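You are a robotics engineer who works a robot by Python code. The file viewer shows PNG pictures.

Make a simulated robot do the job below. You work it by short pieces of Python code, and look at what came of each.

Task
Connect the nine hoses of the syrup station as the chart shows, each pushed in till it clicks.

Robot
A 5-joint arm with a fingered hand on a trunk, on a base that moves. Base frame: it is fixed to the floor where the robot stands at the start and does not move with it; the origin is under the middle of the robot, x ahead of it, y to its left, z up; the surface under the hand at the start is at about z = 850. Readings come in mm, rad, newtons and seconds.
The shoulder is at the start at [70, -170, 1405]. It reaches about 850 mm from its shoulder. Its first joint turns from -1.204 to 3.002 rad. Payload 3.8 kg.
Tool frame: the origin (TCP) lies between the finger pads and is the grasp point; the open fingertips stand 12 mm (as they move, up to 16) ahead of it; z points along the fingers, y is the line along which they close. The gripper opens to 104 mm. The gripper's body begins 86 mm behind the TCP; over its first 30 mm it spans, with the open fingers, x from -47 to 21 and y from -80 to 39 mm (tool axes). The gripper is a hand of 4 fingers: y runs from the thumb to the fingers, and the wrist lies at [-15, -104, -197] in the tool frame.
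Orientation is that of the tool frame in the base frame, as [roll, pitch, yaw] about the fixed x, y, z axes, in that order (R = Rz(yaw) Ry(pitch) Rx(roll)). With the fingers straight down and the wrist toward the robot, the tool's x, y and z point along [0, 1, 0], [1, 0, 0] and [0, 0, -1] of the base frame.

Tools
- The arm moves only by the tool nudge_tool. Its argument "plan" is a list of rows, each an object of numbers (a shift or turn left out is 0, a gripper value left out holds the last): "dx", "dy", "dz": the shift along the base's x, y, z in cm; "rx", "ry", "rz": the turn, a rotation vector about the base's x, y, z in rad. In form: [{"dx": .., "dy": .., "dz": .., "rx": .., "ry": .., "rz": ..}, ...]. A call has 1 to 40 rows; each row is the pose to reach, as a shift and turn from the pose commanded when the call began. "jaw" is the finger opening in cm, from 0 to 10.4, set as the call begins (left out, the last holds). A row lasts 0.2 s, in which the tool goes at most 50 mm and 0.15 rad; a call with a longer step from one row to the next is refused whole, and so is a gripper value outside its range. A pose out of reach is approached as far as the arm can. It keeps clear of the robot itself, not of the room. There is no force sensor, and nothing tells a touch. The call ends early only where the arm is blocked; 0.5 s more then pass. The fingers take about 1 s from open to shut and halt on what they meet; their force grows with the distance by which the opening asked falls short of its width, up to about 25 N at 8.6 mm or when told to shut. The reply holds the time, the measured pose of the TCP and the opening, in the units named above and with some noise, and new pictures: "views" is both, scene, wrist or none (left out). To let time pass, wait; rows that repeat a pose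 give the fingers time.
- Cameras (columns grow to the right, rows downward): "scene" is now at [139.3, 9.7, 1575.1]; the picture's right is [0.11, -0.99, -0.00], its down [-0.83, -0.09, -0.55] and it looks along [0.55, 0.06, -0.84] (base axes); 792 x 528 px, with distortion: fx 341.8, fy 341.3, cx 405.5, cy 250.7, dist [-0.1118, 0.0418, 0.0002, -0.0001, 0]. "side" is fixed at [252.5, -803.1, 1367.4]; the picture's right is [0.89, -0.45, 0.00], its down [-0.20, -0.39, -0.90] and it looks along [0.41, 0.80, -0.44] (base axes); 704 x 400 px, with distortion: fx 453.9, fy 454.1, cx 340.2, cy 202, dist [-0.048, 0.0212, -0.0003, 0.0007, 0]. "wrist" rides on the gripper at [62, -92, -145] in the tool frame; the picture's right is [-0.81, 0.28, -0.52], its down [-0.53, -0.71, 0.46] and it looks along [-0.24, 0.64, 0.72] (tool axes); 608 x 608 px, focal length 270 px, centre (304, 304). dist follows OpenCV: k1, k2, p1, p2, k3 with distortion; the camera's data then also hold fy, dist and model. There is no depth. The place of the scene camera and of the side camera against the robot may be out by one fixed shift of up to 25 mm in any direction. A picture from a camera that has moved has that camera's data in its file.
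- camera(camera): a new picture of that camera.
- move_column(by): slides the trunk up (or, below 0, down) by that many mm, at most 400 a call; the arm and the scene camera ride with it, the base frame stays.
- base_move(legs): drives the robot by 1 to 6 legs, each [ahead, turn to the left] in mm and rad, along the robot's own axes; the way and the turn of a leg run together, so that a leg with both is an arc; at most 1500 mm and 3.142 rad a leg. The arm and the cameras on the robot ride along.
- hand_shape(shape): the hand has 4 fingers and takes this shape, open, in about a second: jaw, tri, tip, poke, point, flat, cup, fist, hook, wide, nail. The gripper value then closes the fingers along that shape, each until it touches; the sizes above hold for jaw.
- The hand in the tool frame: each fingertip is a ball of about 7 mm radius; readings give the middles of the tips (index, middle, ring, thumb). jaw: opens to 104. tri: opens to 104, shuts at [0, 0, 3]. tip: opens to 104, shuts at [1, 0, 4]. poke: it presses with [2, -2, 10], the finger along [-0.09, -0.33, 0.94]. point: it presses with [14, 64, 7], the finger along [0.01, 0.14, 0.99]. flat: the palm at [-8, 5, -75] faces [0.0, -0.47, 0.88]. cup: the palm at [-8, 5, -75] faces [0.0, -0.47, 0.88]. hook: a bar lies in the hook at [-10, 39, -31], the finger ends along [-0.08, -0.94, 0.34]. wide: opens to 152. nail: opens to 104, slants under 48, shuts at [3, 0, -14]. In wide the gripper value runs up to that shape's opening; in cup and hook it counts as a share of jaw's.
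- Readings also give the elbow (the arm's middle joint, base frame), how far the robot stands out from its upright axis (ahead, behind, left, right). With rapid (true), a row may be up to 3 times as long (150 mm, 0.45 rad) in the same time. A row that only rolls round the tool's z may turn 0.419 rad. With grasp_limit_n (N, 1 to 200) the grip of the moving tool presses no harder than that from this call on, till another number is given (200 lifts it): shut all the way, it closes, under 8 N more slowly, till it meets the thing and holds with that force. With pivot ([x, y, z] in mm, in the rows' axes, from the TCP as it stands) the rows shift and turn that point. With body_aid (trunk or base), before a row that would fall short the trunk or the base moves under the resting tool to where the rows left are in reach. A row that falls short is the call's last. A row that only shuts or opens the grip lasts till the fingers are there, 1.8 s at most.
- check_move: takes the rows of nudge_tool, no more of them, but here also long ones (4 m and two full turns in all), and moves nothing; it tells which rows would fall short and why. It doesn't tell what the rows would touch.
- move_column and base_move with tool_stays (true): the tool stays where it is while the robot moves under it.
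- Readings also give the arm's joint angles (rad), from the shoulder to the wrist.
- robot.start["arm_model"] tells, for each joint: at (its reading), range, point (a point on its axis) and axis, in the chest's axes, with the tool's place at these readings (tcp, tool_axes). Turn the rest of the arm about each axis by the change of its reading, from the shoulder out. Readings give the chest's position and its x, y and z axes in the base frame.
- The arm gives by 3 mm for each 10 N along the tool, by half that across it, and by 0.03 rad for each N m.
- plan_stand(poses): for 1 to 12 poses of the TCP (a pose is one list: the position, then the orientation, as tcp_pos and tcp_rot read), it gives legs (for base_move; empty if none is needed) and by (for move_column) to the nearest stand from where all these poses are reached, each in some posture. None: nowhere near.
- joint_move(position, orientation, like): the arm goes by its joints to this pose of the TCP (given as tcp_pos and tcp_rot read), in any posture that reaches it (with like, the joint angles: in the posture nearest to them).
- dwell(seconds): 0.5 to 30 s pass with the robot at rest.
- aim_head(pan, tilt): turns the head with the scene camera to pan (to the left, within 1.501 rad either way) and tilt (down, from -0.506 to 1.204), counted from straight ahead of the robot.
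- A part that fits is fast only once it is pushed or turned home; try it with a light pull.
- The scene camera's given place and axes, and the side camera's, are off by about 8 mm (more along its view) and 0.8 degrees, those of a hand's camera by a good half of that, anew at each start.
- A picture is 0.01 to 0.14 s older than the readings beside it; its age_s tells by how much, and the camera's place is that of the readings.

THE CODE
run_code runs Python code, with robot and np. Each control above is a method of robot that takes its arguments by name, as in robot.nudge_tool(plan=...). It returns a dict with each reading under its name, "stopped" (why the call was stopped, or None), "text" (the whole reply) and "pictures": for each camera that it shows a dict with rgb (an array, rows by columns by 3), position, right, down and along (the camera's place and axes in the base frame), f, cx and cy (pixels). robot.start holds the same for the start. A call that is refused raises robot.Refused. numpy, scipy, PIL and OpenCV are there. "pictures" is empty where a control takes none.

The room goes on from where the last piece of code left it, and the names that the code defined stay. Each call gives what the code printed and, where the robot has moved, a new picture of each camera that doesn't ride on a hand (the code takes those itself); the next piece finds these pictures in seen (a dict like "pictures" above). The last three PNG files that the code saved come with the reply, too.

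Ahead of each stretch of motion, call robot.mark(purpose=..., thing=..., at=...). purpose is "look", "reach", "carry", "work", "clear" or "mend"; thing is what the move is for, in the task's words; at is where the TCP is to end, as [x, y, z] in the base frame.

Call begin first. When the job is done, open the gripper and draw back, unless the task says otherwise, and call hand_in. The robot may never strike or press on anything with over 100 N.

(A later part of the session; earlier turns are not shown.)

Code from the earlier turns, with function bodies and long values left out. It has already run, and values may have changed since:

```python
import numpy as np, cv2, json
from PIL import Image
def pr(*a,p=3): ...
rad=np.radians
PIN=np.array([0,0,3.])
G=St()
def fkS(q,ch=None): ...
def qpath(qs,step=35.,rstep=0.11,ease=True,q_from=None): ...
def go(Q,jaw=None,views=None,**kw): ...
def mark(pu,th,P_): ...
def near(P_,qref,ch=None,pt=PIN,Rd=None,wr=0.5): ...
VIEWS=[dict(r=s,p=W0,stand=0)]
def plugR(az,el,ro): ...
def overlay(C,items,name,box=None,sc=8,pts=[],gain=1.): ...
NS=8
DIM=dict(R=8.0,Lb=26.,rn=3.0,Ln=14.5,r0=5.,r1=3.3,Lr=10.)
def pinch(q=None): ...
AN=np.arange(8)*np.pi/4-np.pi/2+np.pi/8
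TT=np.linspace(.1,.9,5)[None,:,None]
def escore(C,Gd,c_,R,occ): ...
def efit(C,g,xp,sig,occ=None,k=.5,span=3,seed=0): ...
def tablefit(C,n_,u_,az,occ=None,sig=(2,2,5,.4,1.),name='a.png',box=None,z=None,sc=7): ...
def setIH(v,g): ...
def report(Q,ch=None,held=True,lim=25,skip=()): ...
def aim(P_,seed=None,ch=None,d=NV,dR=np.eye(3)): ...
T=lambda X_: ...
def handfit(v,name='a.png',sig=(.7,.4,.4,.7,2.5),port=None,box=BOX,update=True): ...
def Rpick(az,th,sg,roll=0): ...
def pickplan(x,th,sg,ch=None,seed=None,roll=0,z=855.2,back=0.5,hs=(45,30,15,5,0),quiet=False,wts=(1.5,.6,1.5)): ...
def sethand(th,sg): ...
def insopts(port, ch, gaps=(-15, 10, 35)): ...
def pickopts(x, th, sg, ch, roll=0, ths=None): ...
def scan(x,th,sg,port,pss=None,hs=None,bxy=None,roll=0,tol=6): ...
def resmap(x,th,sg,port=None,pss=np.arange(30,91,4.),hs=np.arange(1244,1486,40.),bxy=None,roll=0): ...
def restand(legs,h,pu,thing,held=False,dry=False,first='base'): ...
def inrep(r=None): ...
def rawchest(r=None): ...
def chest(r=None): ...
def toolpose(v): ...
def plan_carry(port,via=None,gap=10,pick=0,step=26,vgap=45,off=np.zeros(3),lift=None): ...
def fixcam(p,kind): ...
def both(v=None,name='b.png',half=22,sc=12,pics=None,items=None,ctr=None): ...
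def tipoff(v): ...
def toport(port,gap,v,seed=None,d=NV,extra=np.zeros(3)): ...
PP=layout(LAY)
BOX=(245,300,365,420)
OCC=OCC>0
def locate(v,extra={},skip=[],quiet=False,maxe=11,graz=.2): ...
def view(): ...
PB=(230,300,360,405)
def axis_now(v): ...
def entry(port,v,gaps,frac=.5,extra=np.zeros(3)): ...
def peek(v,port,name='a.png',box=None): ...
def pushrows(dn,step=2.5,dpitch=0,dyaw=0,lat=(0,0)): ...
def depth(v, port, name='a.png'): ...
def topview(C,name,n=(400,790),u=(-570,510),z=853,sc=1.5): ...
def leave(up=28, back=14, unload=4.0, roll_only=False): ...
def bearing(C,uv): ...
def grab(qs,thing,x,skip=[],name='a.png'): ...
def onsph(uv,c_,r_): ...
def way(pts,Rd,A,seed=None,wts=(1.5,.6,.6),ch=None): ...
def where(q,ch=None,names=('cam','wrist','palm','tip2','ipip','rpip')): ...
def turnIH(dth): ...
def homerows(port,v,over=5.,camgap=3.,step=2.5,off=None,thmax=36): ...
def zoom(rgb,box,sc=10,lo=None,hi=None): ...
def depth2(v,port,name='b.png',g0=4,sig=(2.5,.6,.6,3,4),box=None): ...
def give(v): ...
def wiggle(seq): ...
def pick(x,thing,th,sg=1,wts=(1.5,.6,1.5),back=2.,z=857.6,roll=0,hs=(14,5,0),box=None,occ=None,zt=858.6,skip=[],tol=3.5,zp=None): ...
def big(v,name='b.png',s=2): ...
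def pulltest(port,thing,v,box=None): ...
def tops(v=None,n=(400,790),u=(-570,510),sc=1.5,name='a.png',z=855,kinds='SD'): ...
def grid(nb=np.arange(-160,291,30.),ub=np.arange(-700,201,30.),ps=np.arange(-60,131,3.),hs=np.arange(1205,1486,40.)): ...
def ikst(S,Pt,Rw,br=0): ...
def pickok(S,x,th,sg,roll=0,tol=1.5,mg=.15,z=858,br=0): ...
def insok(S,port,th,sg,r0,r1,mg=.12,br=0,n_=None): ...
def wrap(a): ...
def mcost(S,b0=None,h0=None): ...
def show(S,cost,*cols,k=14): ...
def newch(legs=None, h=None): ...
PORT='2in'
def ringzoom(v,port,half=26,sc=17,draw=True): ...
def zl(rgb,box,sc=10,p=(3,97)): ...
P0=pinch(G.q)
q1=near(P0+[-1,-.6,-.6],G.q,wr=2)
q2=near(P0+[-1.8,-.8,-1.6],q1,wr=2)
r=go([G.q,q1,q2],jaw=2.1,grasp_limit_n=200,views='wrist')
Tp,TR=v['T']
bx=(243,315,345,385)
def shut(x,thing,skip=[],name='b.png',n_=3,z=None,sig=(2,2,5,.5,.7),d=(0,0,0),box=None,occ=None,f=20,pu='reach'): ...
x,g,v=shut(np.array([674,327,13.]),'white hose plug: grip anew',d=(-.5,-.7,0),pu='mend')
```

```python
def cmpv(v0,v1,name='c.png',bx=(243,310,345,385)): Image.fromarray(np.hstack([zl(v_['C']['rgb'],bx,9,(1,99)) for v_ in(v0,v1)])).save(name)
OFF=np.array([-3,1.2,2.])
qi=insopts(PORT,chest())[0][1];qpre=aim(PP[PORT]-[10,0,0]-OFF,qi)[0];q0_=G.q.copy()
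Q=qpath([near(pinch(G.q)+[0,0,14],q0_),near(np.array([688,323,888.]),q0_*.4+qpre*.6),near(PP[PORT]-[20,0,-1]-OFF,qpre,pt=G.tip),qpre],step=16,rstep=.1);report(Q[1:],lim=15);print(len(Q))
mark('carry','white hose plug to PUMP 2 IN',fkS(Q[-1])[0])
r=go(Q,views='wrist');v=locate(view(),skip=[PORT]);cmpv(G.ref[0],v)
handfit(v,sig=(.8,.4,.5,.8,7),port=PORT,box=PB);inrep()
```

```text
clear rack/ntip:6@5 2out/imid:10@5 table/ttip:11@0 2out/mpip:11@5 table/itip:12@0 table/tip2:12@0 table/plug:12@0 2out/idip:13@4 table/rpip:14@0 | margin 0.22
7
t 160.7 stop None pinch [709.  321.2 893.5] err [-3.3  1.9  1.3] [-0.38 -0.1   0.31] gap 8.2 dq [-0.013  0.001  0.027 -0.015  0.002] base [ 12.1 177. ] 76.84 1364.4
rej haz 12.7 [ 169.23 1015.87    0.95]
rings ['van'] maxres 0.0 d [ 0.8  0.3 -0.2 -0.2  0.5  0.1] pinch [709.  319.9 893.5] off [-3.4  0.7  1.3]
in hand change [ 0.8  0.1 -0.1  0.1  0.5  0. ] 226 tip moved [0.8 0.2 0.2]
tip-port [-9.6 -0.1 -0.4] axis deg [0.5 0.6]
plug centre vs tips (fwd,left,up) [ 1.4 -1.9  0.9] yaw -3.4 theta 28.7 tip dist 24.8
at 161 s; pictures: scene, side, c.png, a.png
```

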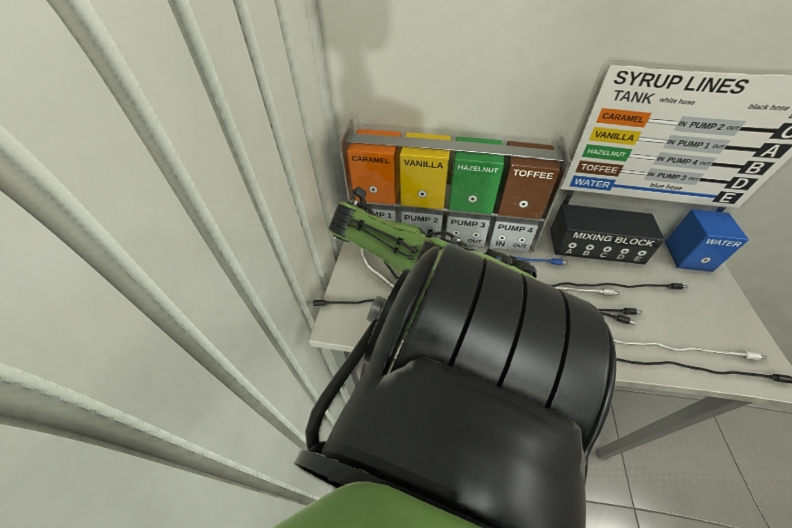

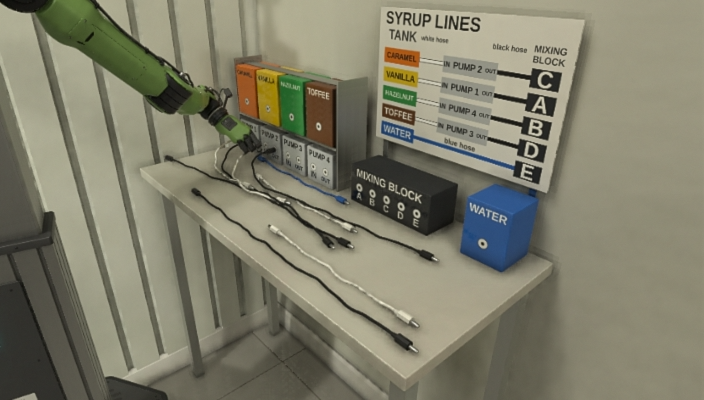

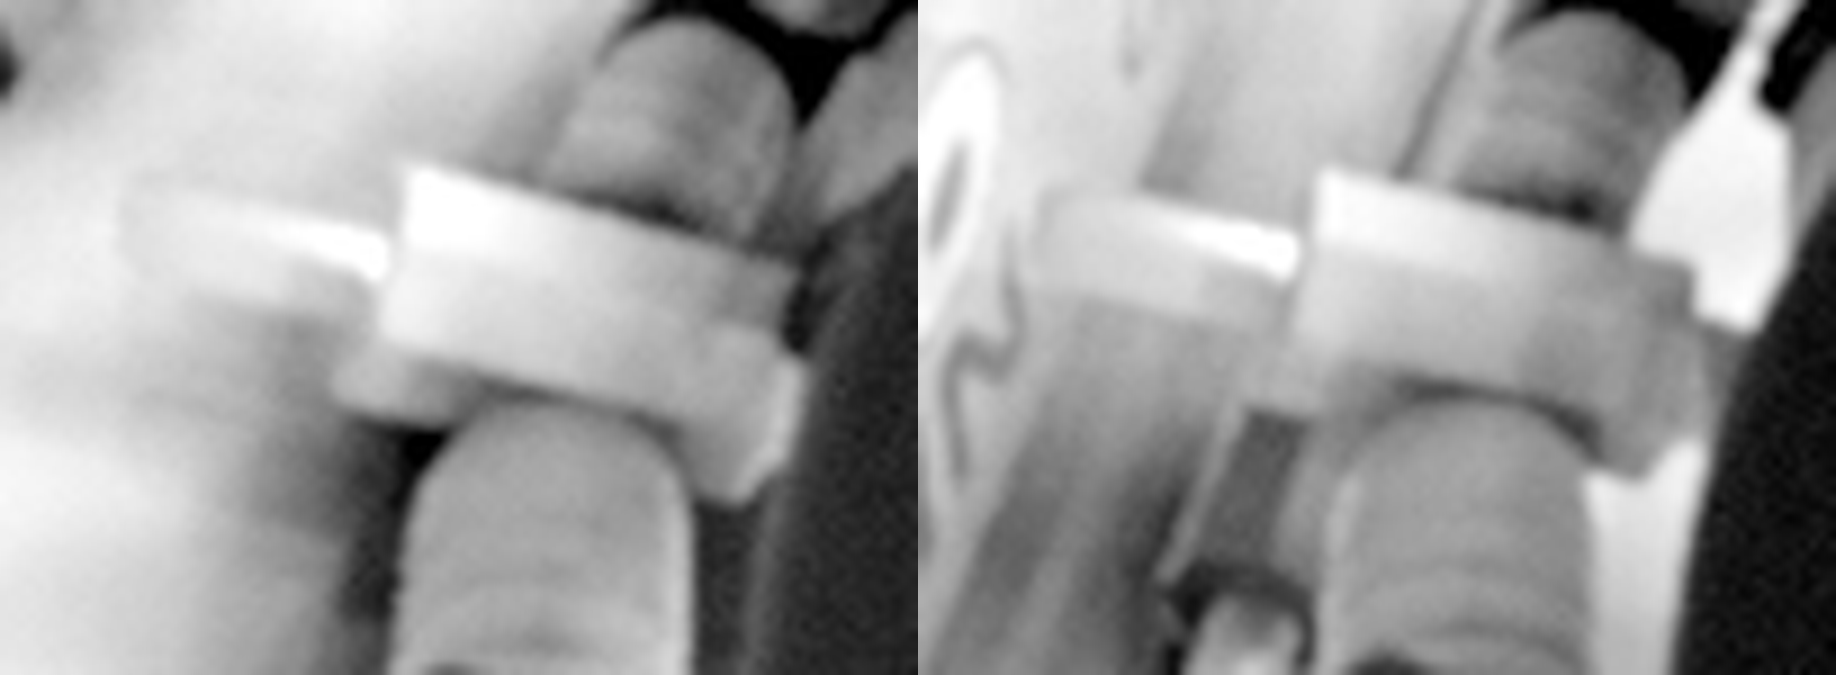

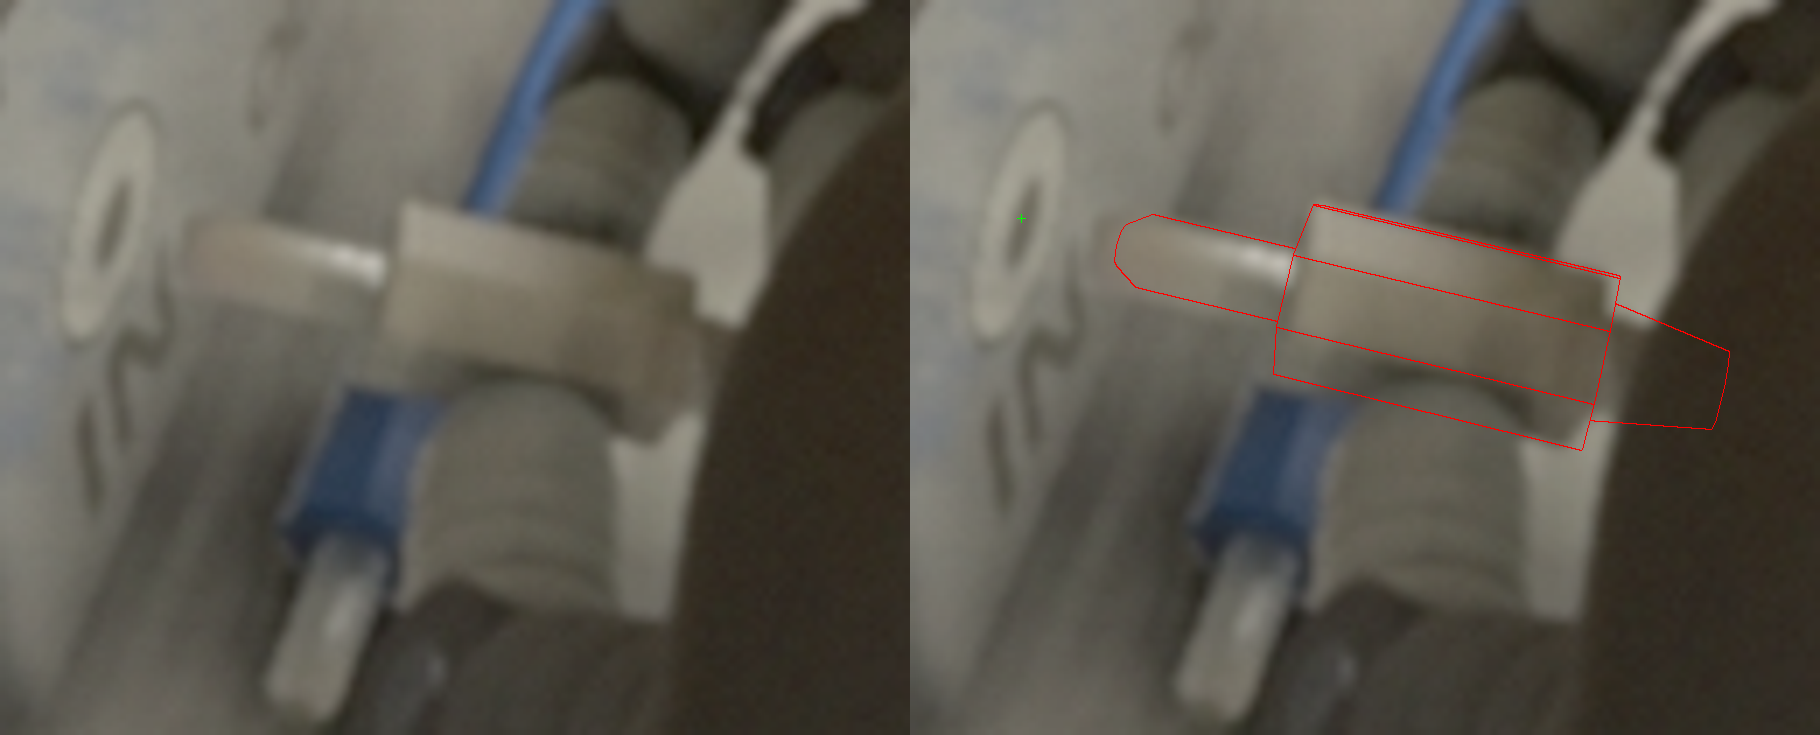

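```python
Q=entry(PORT,v,[8,5,2.5,.5,-1.5,-3],frac=.8,extra=np.array([0,0,0]));report(Q,lim=12)
mark('work','white hose plug into PUMP 2 IN',fkS(Q[-1])[0])
r=go(Q,views='wrist');v=locate(view(),skip=[PORT],quiet=True);peek(v,PORT);inrep();print(give(v)[0].mean(0))
```

```text
clear rack/ntip:-7@5 2out/imid:8@5 2out/mpip:10@5 2out/idip:10@5 | margin 0.26
t 162.5 stop None pinch [718.9 322.5 893.9] err [-6.   2.9  1. ] [-0.21  0.05  0.49] gap 8.7 dq [-0.011 -0.001  0.028 -0.018 -0.001] base [ 12.1 177. ] 76.84 1364.4
tip-port (if unmoved in hand) [ 2.   1.5 -0.6] axis [ 0.2 -0.1]
plug centre vs tips (fwd,left,up) [ 2.7 -1.2  0.8] yaw -3.2 theta 28.7 tip dist 24.5
[-4.79  1.91  1.44]
at 163 s; pictures: scene, side, a.png
```

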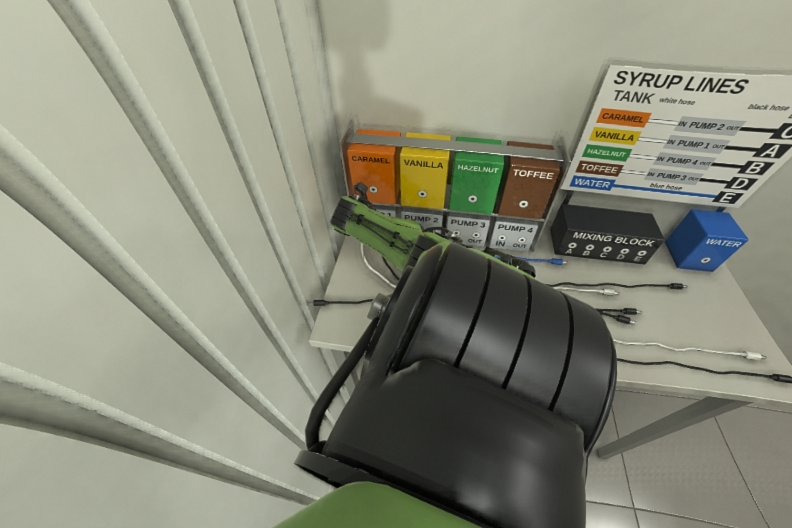

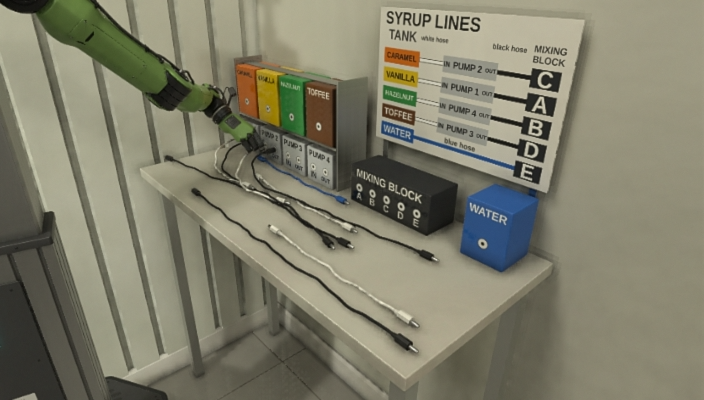

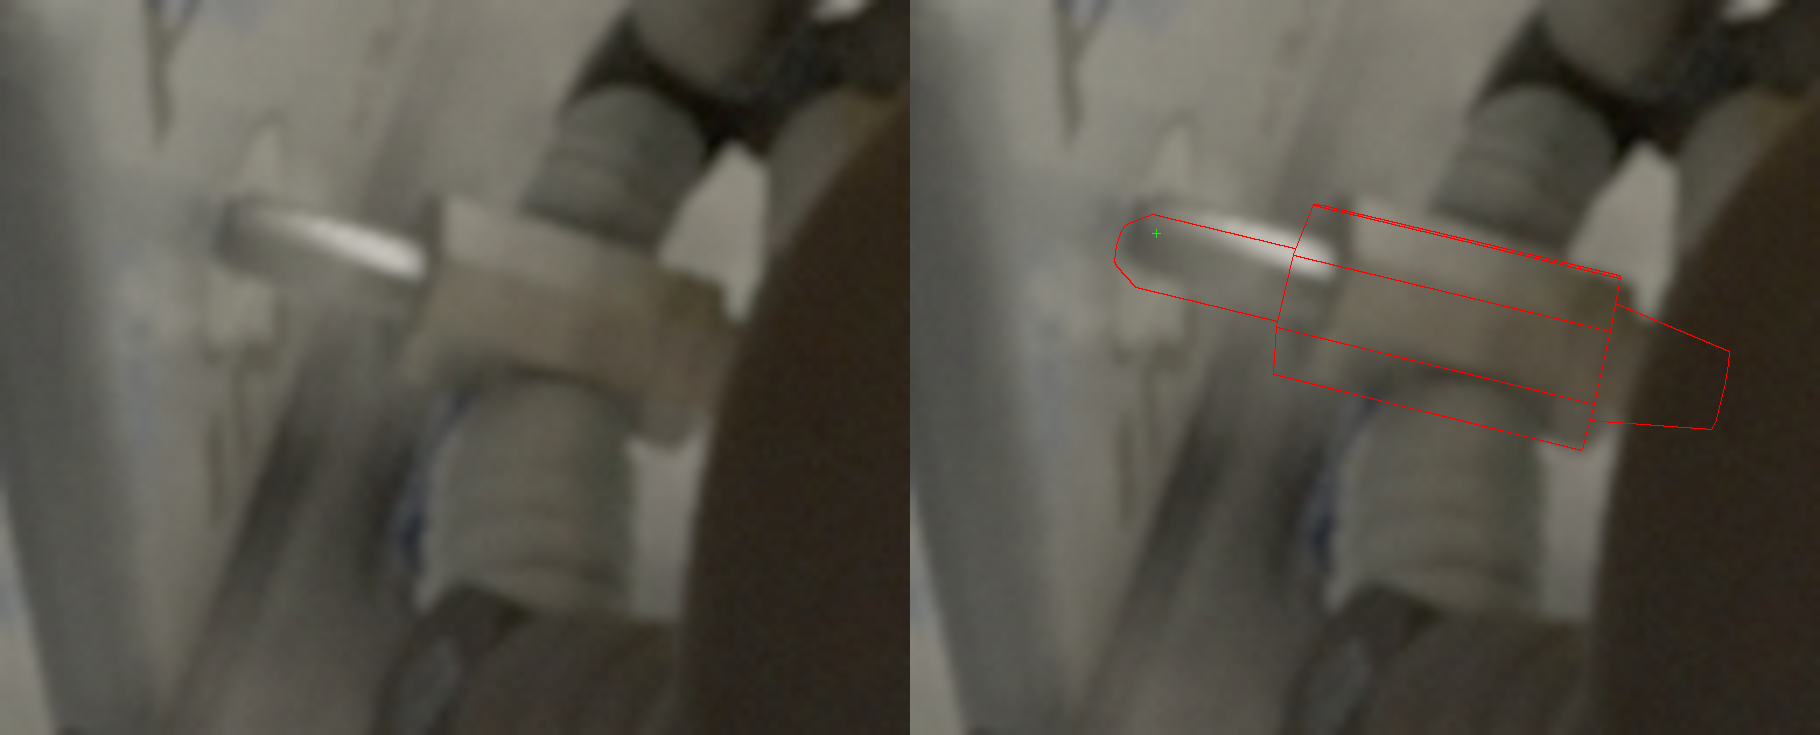

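```python
Image.fromarray(np.hstack([ringzoom(v_,PORT,sc=13) for v_ in (VIEWS[54],VIEWS[-2],VIEWS[-1])])).save('d.png')
C=v['C'];L=C['position']-PP[PORT];print(C['position'],L[0]/np.linalg.norm(L));L[0]=0;L/=np.linalg.norm(L);print(L)
Tp,TR=v['T'];cw=Tp+TR@G.c-[2.3,0,0];tw=PP[PORT]+8.3*L;aw=(tw-cw)/np.linalg.norm(tw-cw);print(cw,np.linalg.norm(tw-cw),np.degrees(aw[1:]))
Rw=plugR(np.arctan2(aw[1],aw[0]),np.arcsin(aw[2]),.15)
overlay(C,[(cw,Rw)],'a.png',box=PB,sc=7,gain=1.6,pts=[PP[PORT]])
Qw=wiggle([(-3,0,0),(-5.5,-1.5*L[1],-1.5*L[2]),(-5.5,-8.3*L[1],-8.3*L[2]),(0,-8.3*L[1],-8.3*L[2])]);report(Qw,lim=15)
```

```text
[ 714.03  412.15 1025.42] -0.21094112416449393
[0.   0.58 0.81]
[720.24 320.41 894.63] 29.473873364805083 [ 6.6  14.26]
clear rack/ntip:-7@3 2out/imid:0@3 2out/mpip:3@2 2out/idip:5@3 2out/ipip:9@3 2out/rpip:11@3 rack/plug:14@3 rack/cam:15@3 | margin 0.26
at 163 s; pictures: d.png, a.png
```

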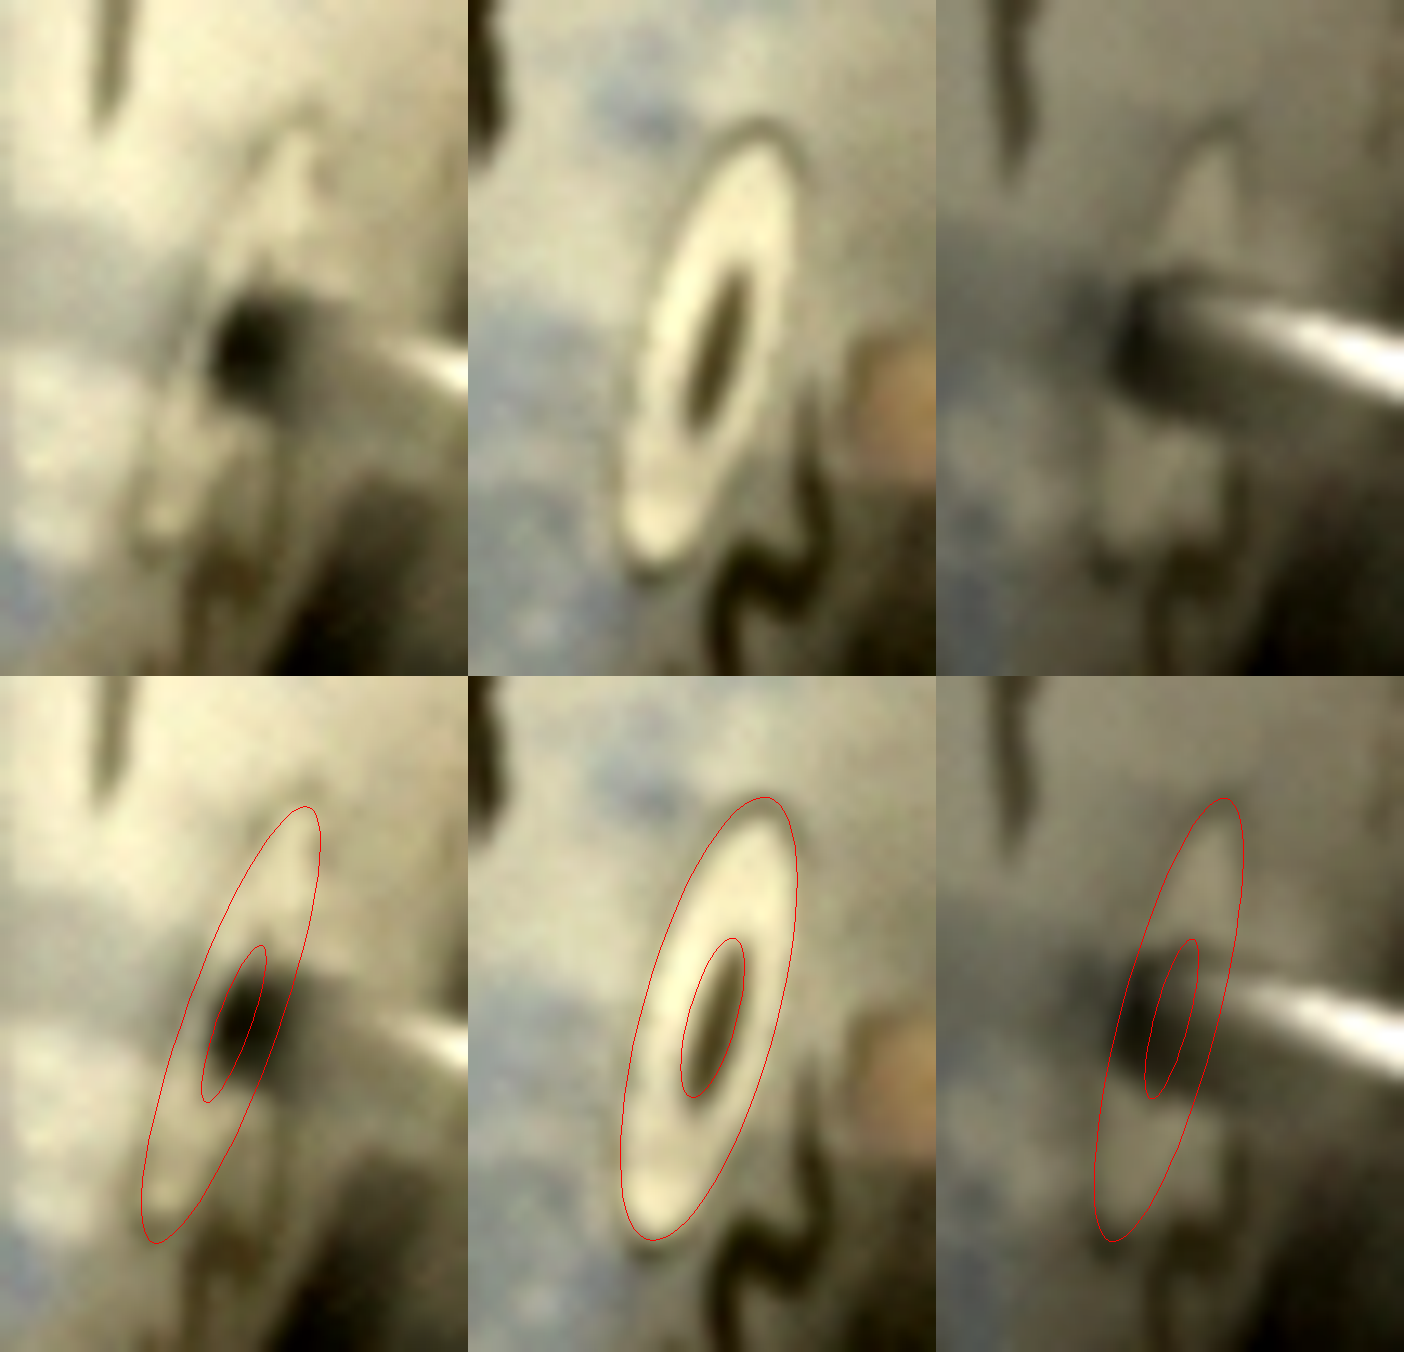

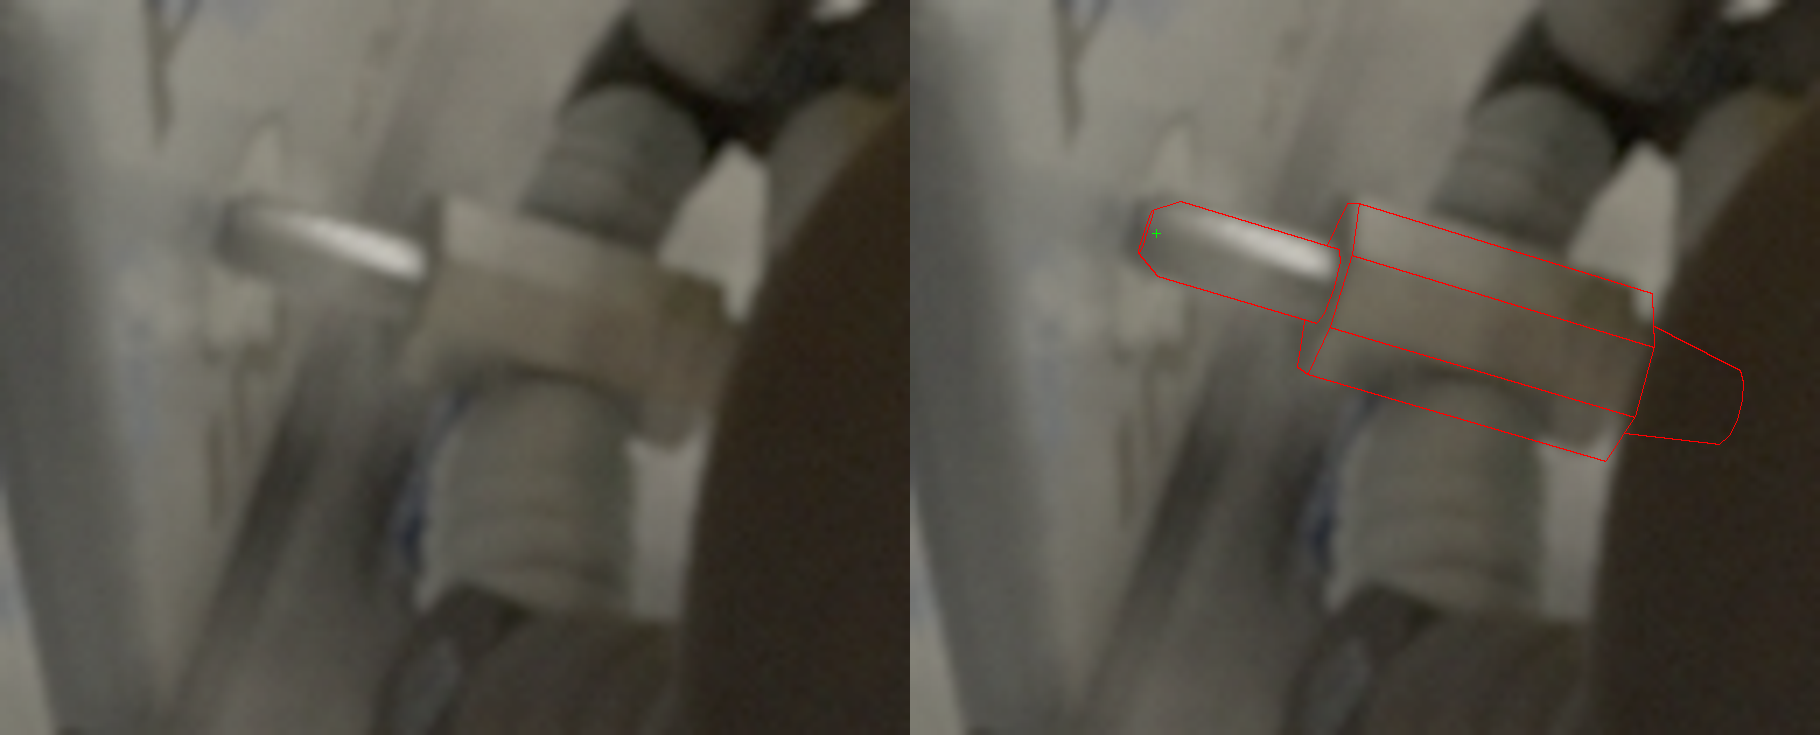

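```python
setIH(v,(cw+aw*1.3,Rw));inrep()
OFF=np.array([-3.4,1.5,1.6]);d1=np.array([1,np.tan(rad(3.)),np.tan(rad(13.5))]);d1/=np.linalg.norm(d1)
Qa=wiggle([(-3,0,0),(-5.5,-.5,-.7)]);Q=list(Qa);q=Qa[-1]
for gp_,t in ((4.8,.55),(4.8,1),(3,1),(1,1),(-.8,1)):
    dd=aw*(1-t)+d1*t;dd/=np.linalg.norm(dd)
    q=aim(PP[PORT]-[gp_,0,0]-OFF+(1-t)*8.3*L-[0,0,max(gp_-1.5,0)*.2],q,d=dd)[0];Q.append(q)
report(Q,lim=15);print([pinch(q).round(1).tolist() for q in Q],pinch(G.q))
mark('mend','white hose plug into PUMP 2 IN',fkS(Q[-1])[0])
r=go(Q,views='wrist');v=locate(view(),skip=[PORT],quiet=True);peek(v,PORT);print(give(v)[0].mean(0));Image.fromarray(ringzoom(v,PORT,sc=13)).save('d.png')
```

```text
plug centre vs tips (fwd,left,up) [ 1.9 -1.   0.7] yaw 3.3 theta 13.8 tip dist 24.5
clear rack/ntip:-5@6 2out/imid:3@6 rack/cam:6@6 2out/mpip:7@6 2out/idip:8@6 2out/ipip:10@3 rack/tip2:14@6 | margin 0.26
[[721.9, 319.6, 892.9], [719.4, 319.1, 892.2], [719.1, 318.6, 888.0], [719.1, 317.3, 885.2], [720.9, 317.3, 885.6], [722.9, 317.3, 885.9], [724.7, 317.3, 885.9]] [724.91 319.6  892.9 ]
t 165.5 stop None pinch [722.3 317.7 887.4] err [-2.3  0.3  1.5] [-0.31 -0.03  0.15] gap 4.1 dq [-0.011 -0.001  0.025 -0.019  0.   ] base [ 12.1 177. ] 76.84 1364.4
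tip-port (if unmoved in hand) [ 0.9 -0.9 -0.3] axis [ 3.1 13.3]
[-3.15  0.53  1.42]
at 165 s; pictures: scene, side, a.png, d.png
```

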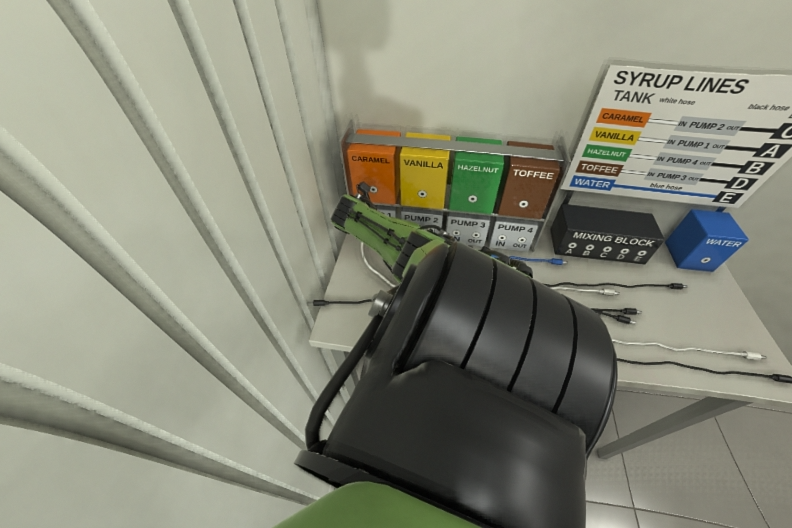

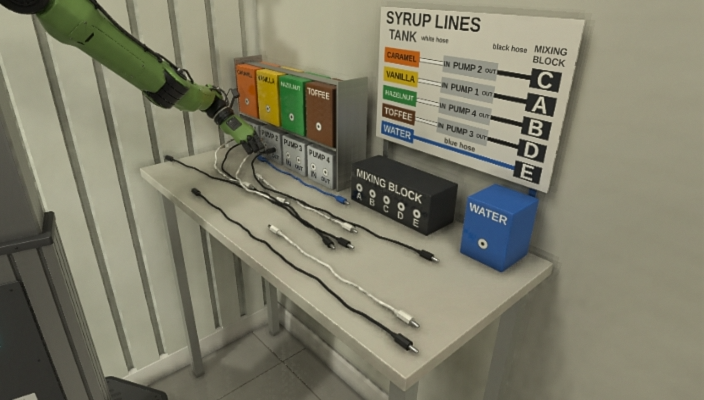

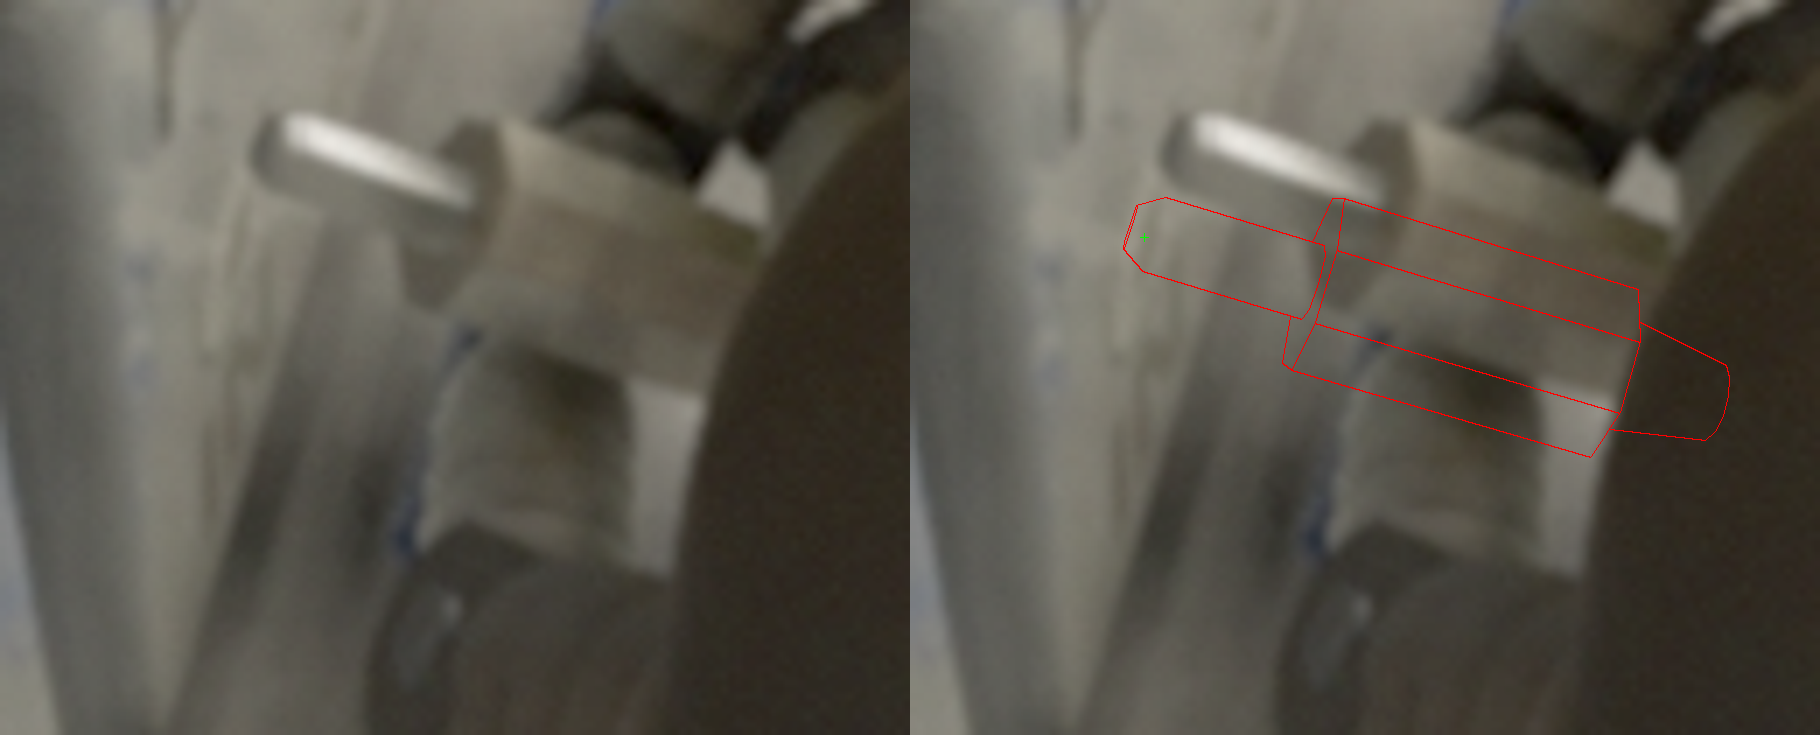

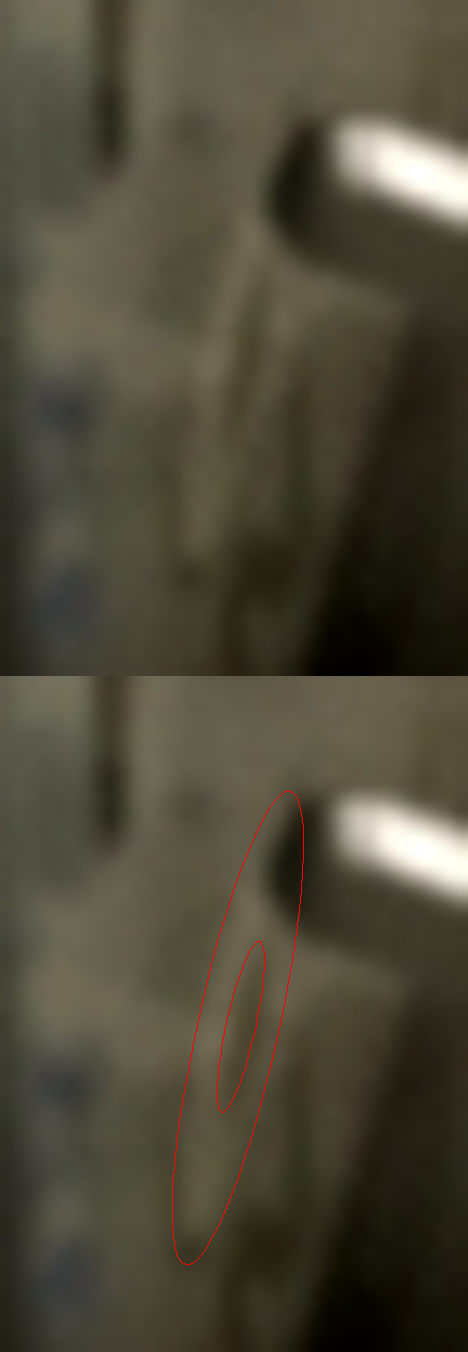

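```python
sethand(25,1)
qs=pickplan([672,328,20],26.5,1,z=857.2,hs=(16,6,0),wts=(2,.7,.8),back=0)
q1=near(pinch(G.q)+[-8,1,2],G.q,wr=2)
Q1=qpath([q1,near(np.array([692,325,886.]),G.q*.45+qs[0]*.55),qs[0],qs[1],qs[2]],step=14);print(len(Q1),[pinch(q).round().tolist() for q in Q1]);report(Q1,held=False,lim=10)
mark('mend','white hose plug: set down to grip anew',fkS(qs[-1])[0]);r=go(Q1,grasp_limit_n=3,views='wrist');v=locate(view(),quiet=True);im1=zoom(v['C']['rgb'],(215,275,365,425),6)
r=go([G.q]*3,jaw=2.4,grasp_limit_n=200,views='wrist');v=locate(view())
Image.fromarray(np.hstack([im1,zoom(v['C']['rgb'],(215,275,365,425),6)])).save('a.png');big(v)
```

```text
pick q [-0.03  0.71  1.24 -1.61  2.71] err roll,pitch,yaw [-0.3  1.3  0. ] 0.04
8 [[720.0, 317.0, 887.0], [713.0, 321.0, 889.0], [703.0, 325.0, 888.0], [690.0, 325.0, 885.0], [679.0, 325.0, 879.0], [672.0, 329.0, 871.0], [672.0, 328.0, 862.0], [672.0, 328.0, 857.0]]
clear table/ttip:-1@7 table/itip:0@7 table/tip2:0@7 table/rpip:5@7 table/idip:5@7 2out/imid:6@0 table/rdip:6@7 2out/mpip:8@0 2out/idip:9@0 table/mdip:9@7 table/mpip:10@7 | margin 0.25
t 167.4 stop None pinch [668.7 329.7 858. ] err [-3.2  1.7  0.8] [-0.02 -0.2   0.44] gap 0.3 dq [-0.012  0.003  0.023 -0.008  0.001] base [ 12.1 177. ] 76.84 1364.4
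t 169.3 stop None pinch [667.9 329.9 858.1] err [-4.1  2.   0.9] [ 0.23 -0.13  0.46] gap 25.9 dq [-0.008  0.001  0.022 -0.008  0.001] base [ 12.1 177. ] 76.84 1364.4
rings ['2in', '3in', '3out', '4in', '4out'] maxres 0.15 d [ 0.5  0.1 -0.4 -0.4  0.3 -1.4] pinch [668.5 329.5 858.5] off [-3.5  1.5  1.3]
at 169 s; pictures: scene, side, a.png, b.png
```

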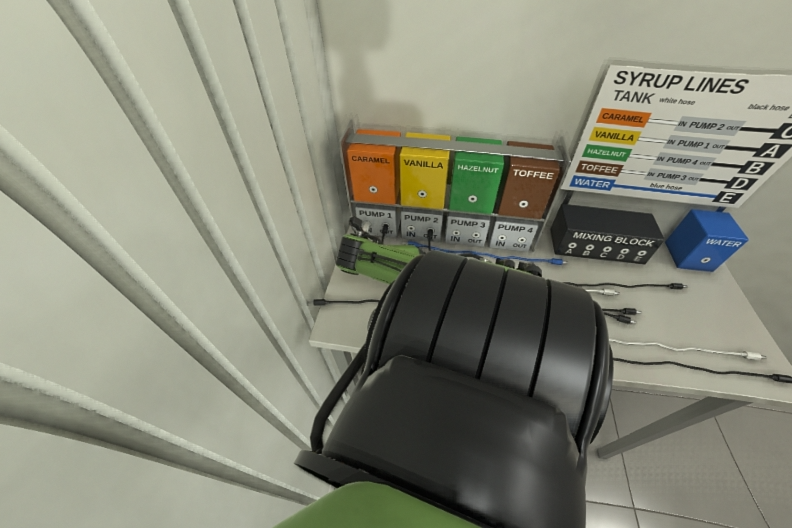

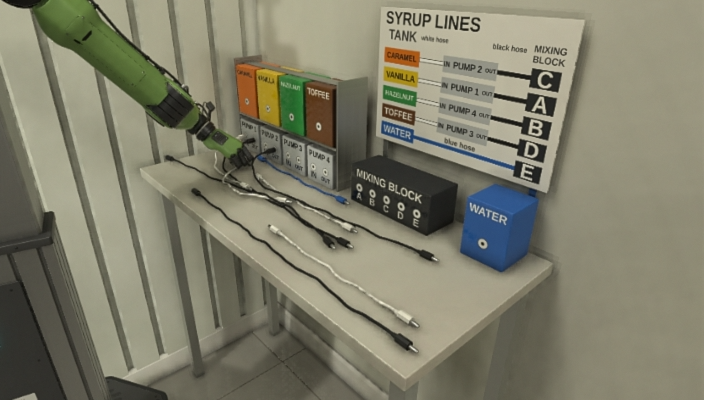

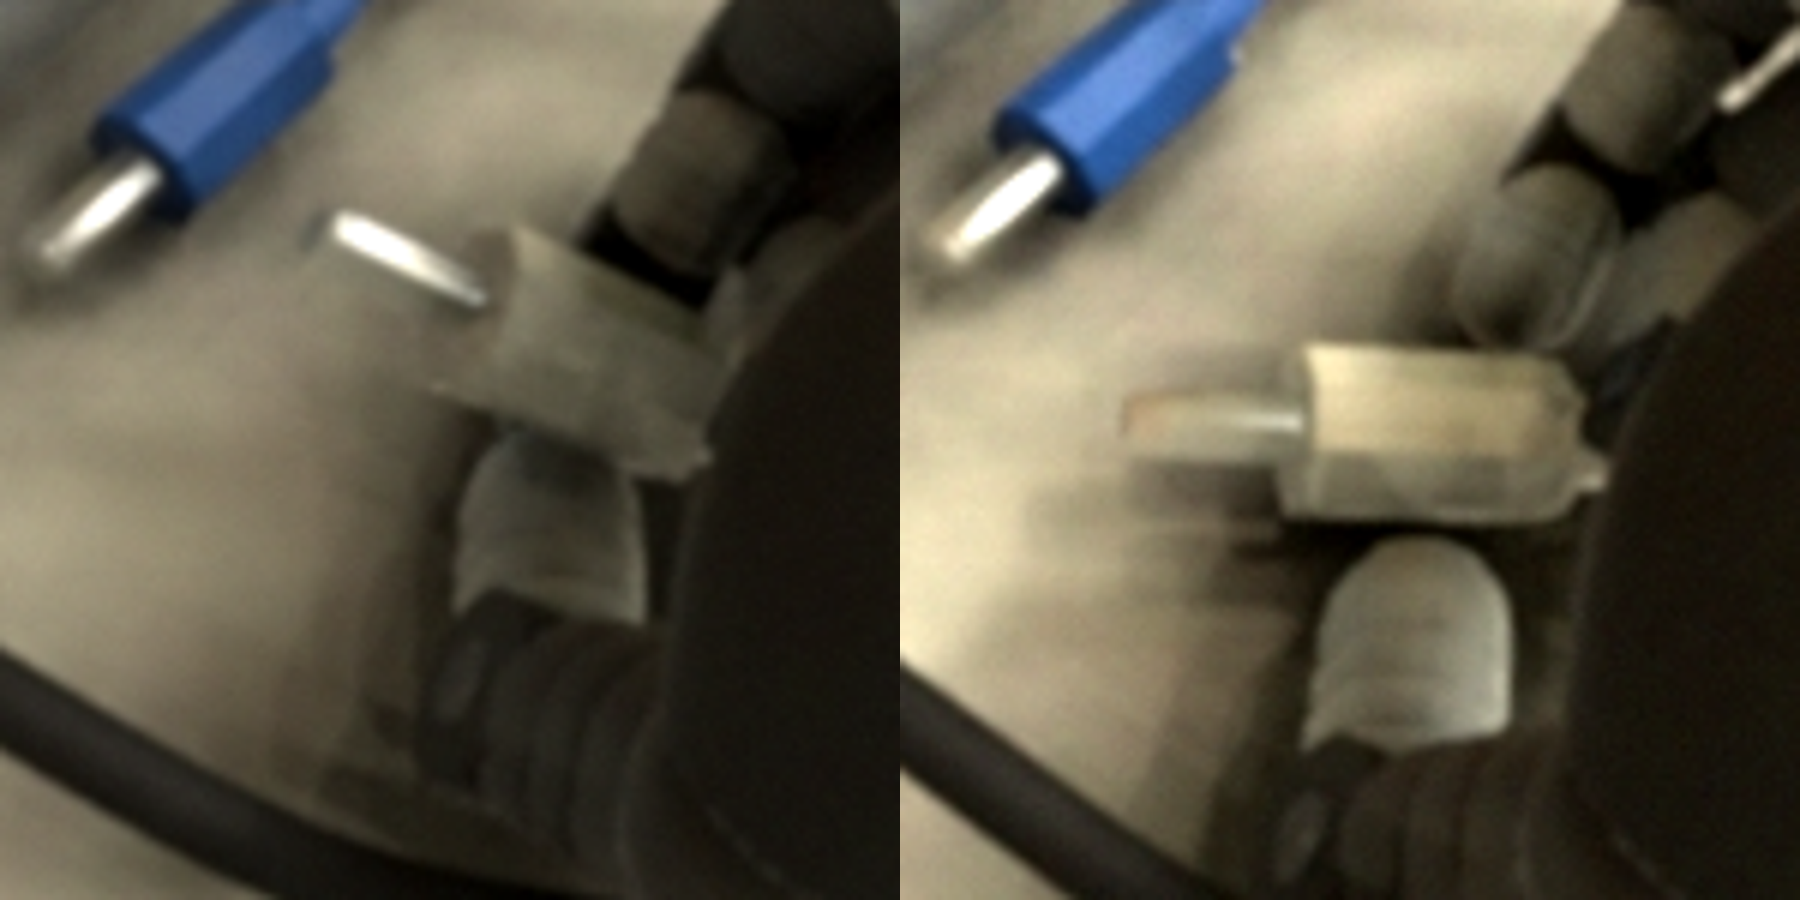

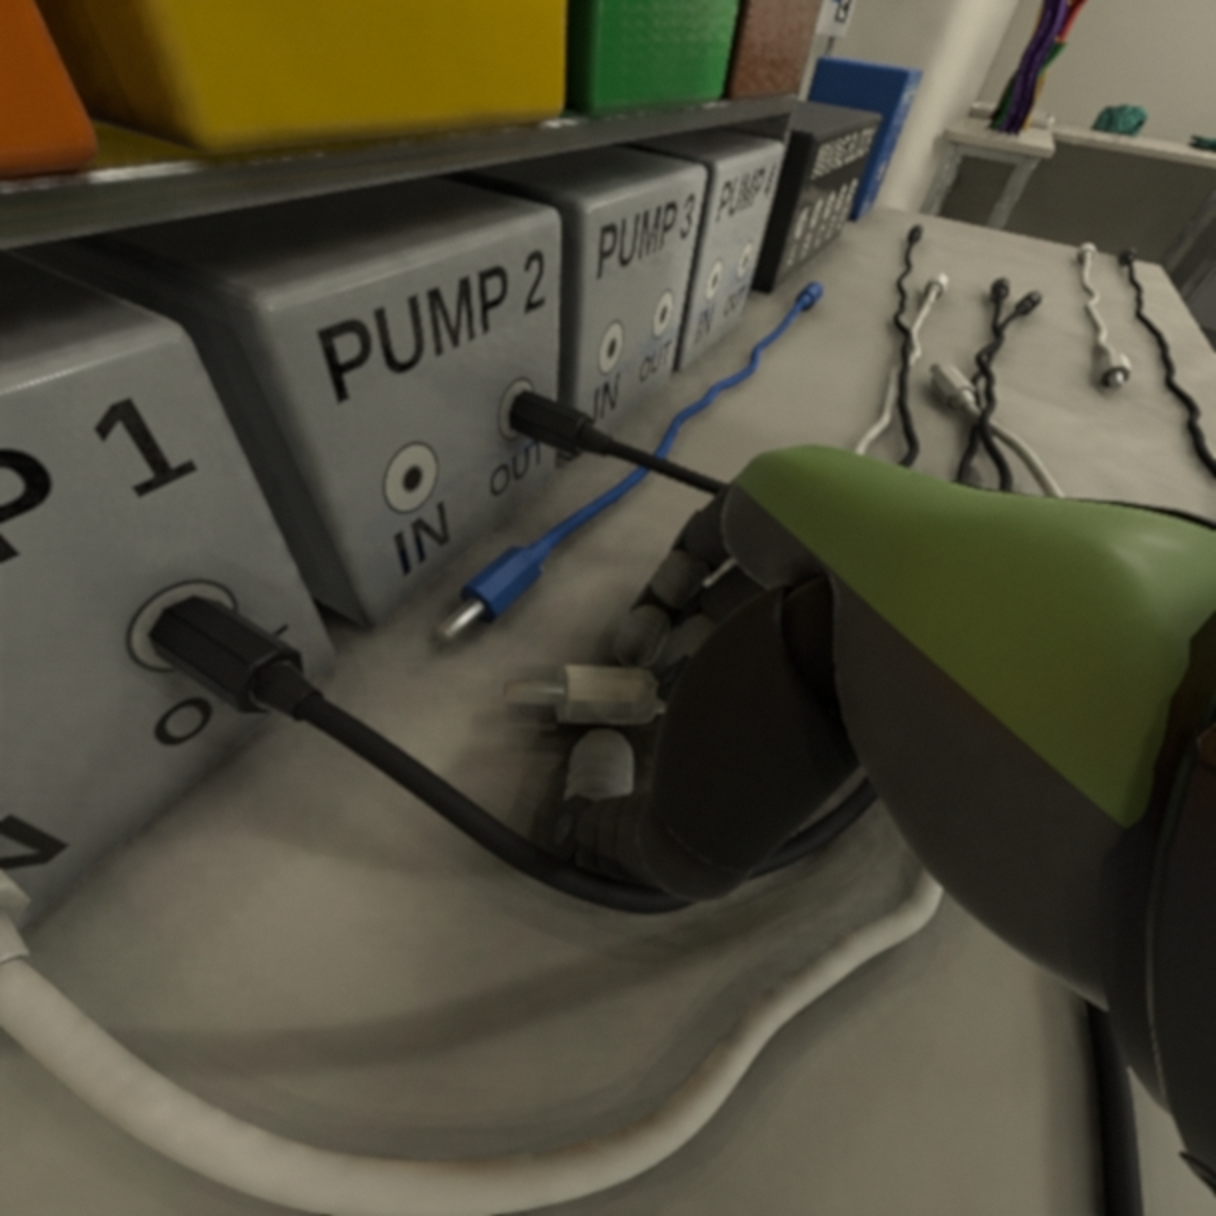

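```python
DIM.update(Lb=25.2,Ln=16.8)
def plugedges(C,c_,R):
    o=(C['position']-c_)@R;h=DIM['Lb']/2;Rr=DIM['R'];T_=h+DIM['Ln']
    V=Rr*np.stack([np.cos(AN),np.sin(AN)],1);Nf=np.stack([np.cos(AN+np.pi/8),np.sin(AN+np.pi/8)],1)
    fv=Nf@o[1:]>Rr*.924;E=[];Wg=[];d=o[1:]/np.linalg.norm(o[1:]);t=np.array([-d[1],d[0]]);cot=(o[0]-h)/np.linalg.norm(o[1:]);cotr=(-o[0]-h)/np.linalg.norm(o[1:])
    for i in range(8):
        if fv[i] or fv[i-1]:
            for a_,b_ in((-12,-4),(-4,4),(4,12)): E.append([[a_,*V[i]],[b_,*V[i]]]);Wg.append(1. if fv[i]!=fv[i-1] else .8)
        j=(i+1)%8;side=abs((V[i]+V[j])@t)/2>4
        if fv[i]: E.append([[h,*V[i]],[h,*V[j]]]);Wg.append(1.)
        elif cot>0 and (side or cot>2): E.append([[h,*V[i]],[h,*V[j]]]);Wg.append(min(1,cot*7))
        if fv[i]: E.append([[-h,*V[i]],[-h,*V[j]]]);Wg.append(1.)
        elif cotr>0 and side: E.append([[-h,*V[i]],[-h,*V[j]]]);Wg.append(min(.6,cotr*4))
    x0=h+7.4*max(-cot,0)
    for sgn in(1,-1):
        if x0<T_-4: E.append([[x0,*(3*sgn*t)],[T_-2.5,*(3*sgn*t)]]);Wg.append(1.)
        x1=-h-5.5*max(-cotr,0)
        if x1>-22: E.append([[x1,*((5+.17*(x1+h))*sgn*t)],[-23,*(3.3*sgn*t)]]);Wg.append(1.)
    s=1.8*d*(.8 if cot<0 else -.8);E.append([[T_-.3,*(1.8*t+s)],[T_-.3,*(-1.8*t+s)]]);Wg.append(1.)
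    return np.array(E)@R.T+c_,np.array(Wg)
def tiltfit(C,n_,u_,az,occ=None,sig=(2,2,6,6),name='a.png',box=None,el=0):
    def g(x):
        e=rad(x[3]);return np.array([x[0],x[1],850.3+7.3*np.cos(e)+12.6*abs(np.sin(e))]),plugR(rad(x[2]),e,x[4])
    x,sc_=efit(C,g,[n_,u_,az,el,0],list(sig)+[1],occ,k=1.);pr('tilt fit',x,round(sc_,1),p=1)
    if name: overlay(C,[g(x)],name,box=box,gain=1.6,sc=7)
    return x,g(x)
x,g=tiltfit(v['C'],671,330,35,OCC,box=BOX,el=5)
x2,g2=tiltfit(VIEWS[58]['C'],673,327,16,OCC,box=BOX,el=5,name='b.png');print(VIEWS[58]['r']['time_s'])
tiltfit(VIEWS[41]['C'],662.8,336,66,OCC,box=BOX,el=0,name='c.png');tiltfit(VIEWS[49]['C'],531,168,94,OCC,name=None);tiltfit(VIEWS[29]['C'],598,335.5,86,OCC,name=None)
```

```text
tilt fit [673.  329.8  39.3   8.2   0.2] 199.2
tilt fit [674.6 328.2  24.   15.4   0.1] 218.5
156.9
tilt fit [661.7 337.5  72.9  15.    0.3] 205.5
tilt fit [530.2 170.1 103.2  13.1   0.2] 214.6
tilt fit [598.2 336.7  91.2   7.8   0.1] 242.8
at 169 s; pictures: a.png, b.png, c.png
```

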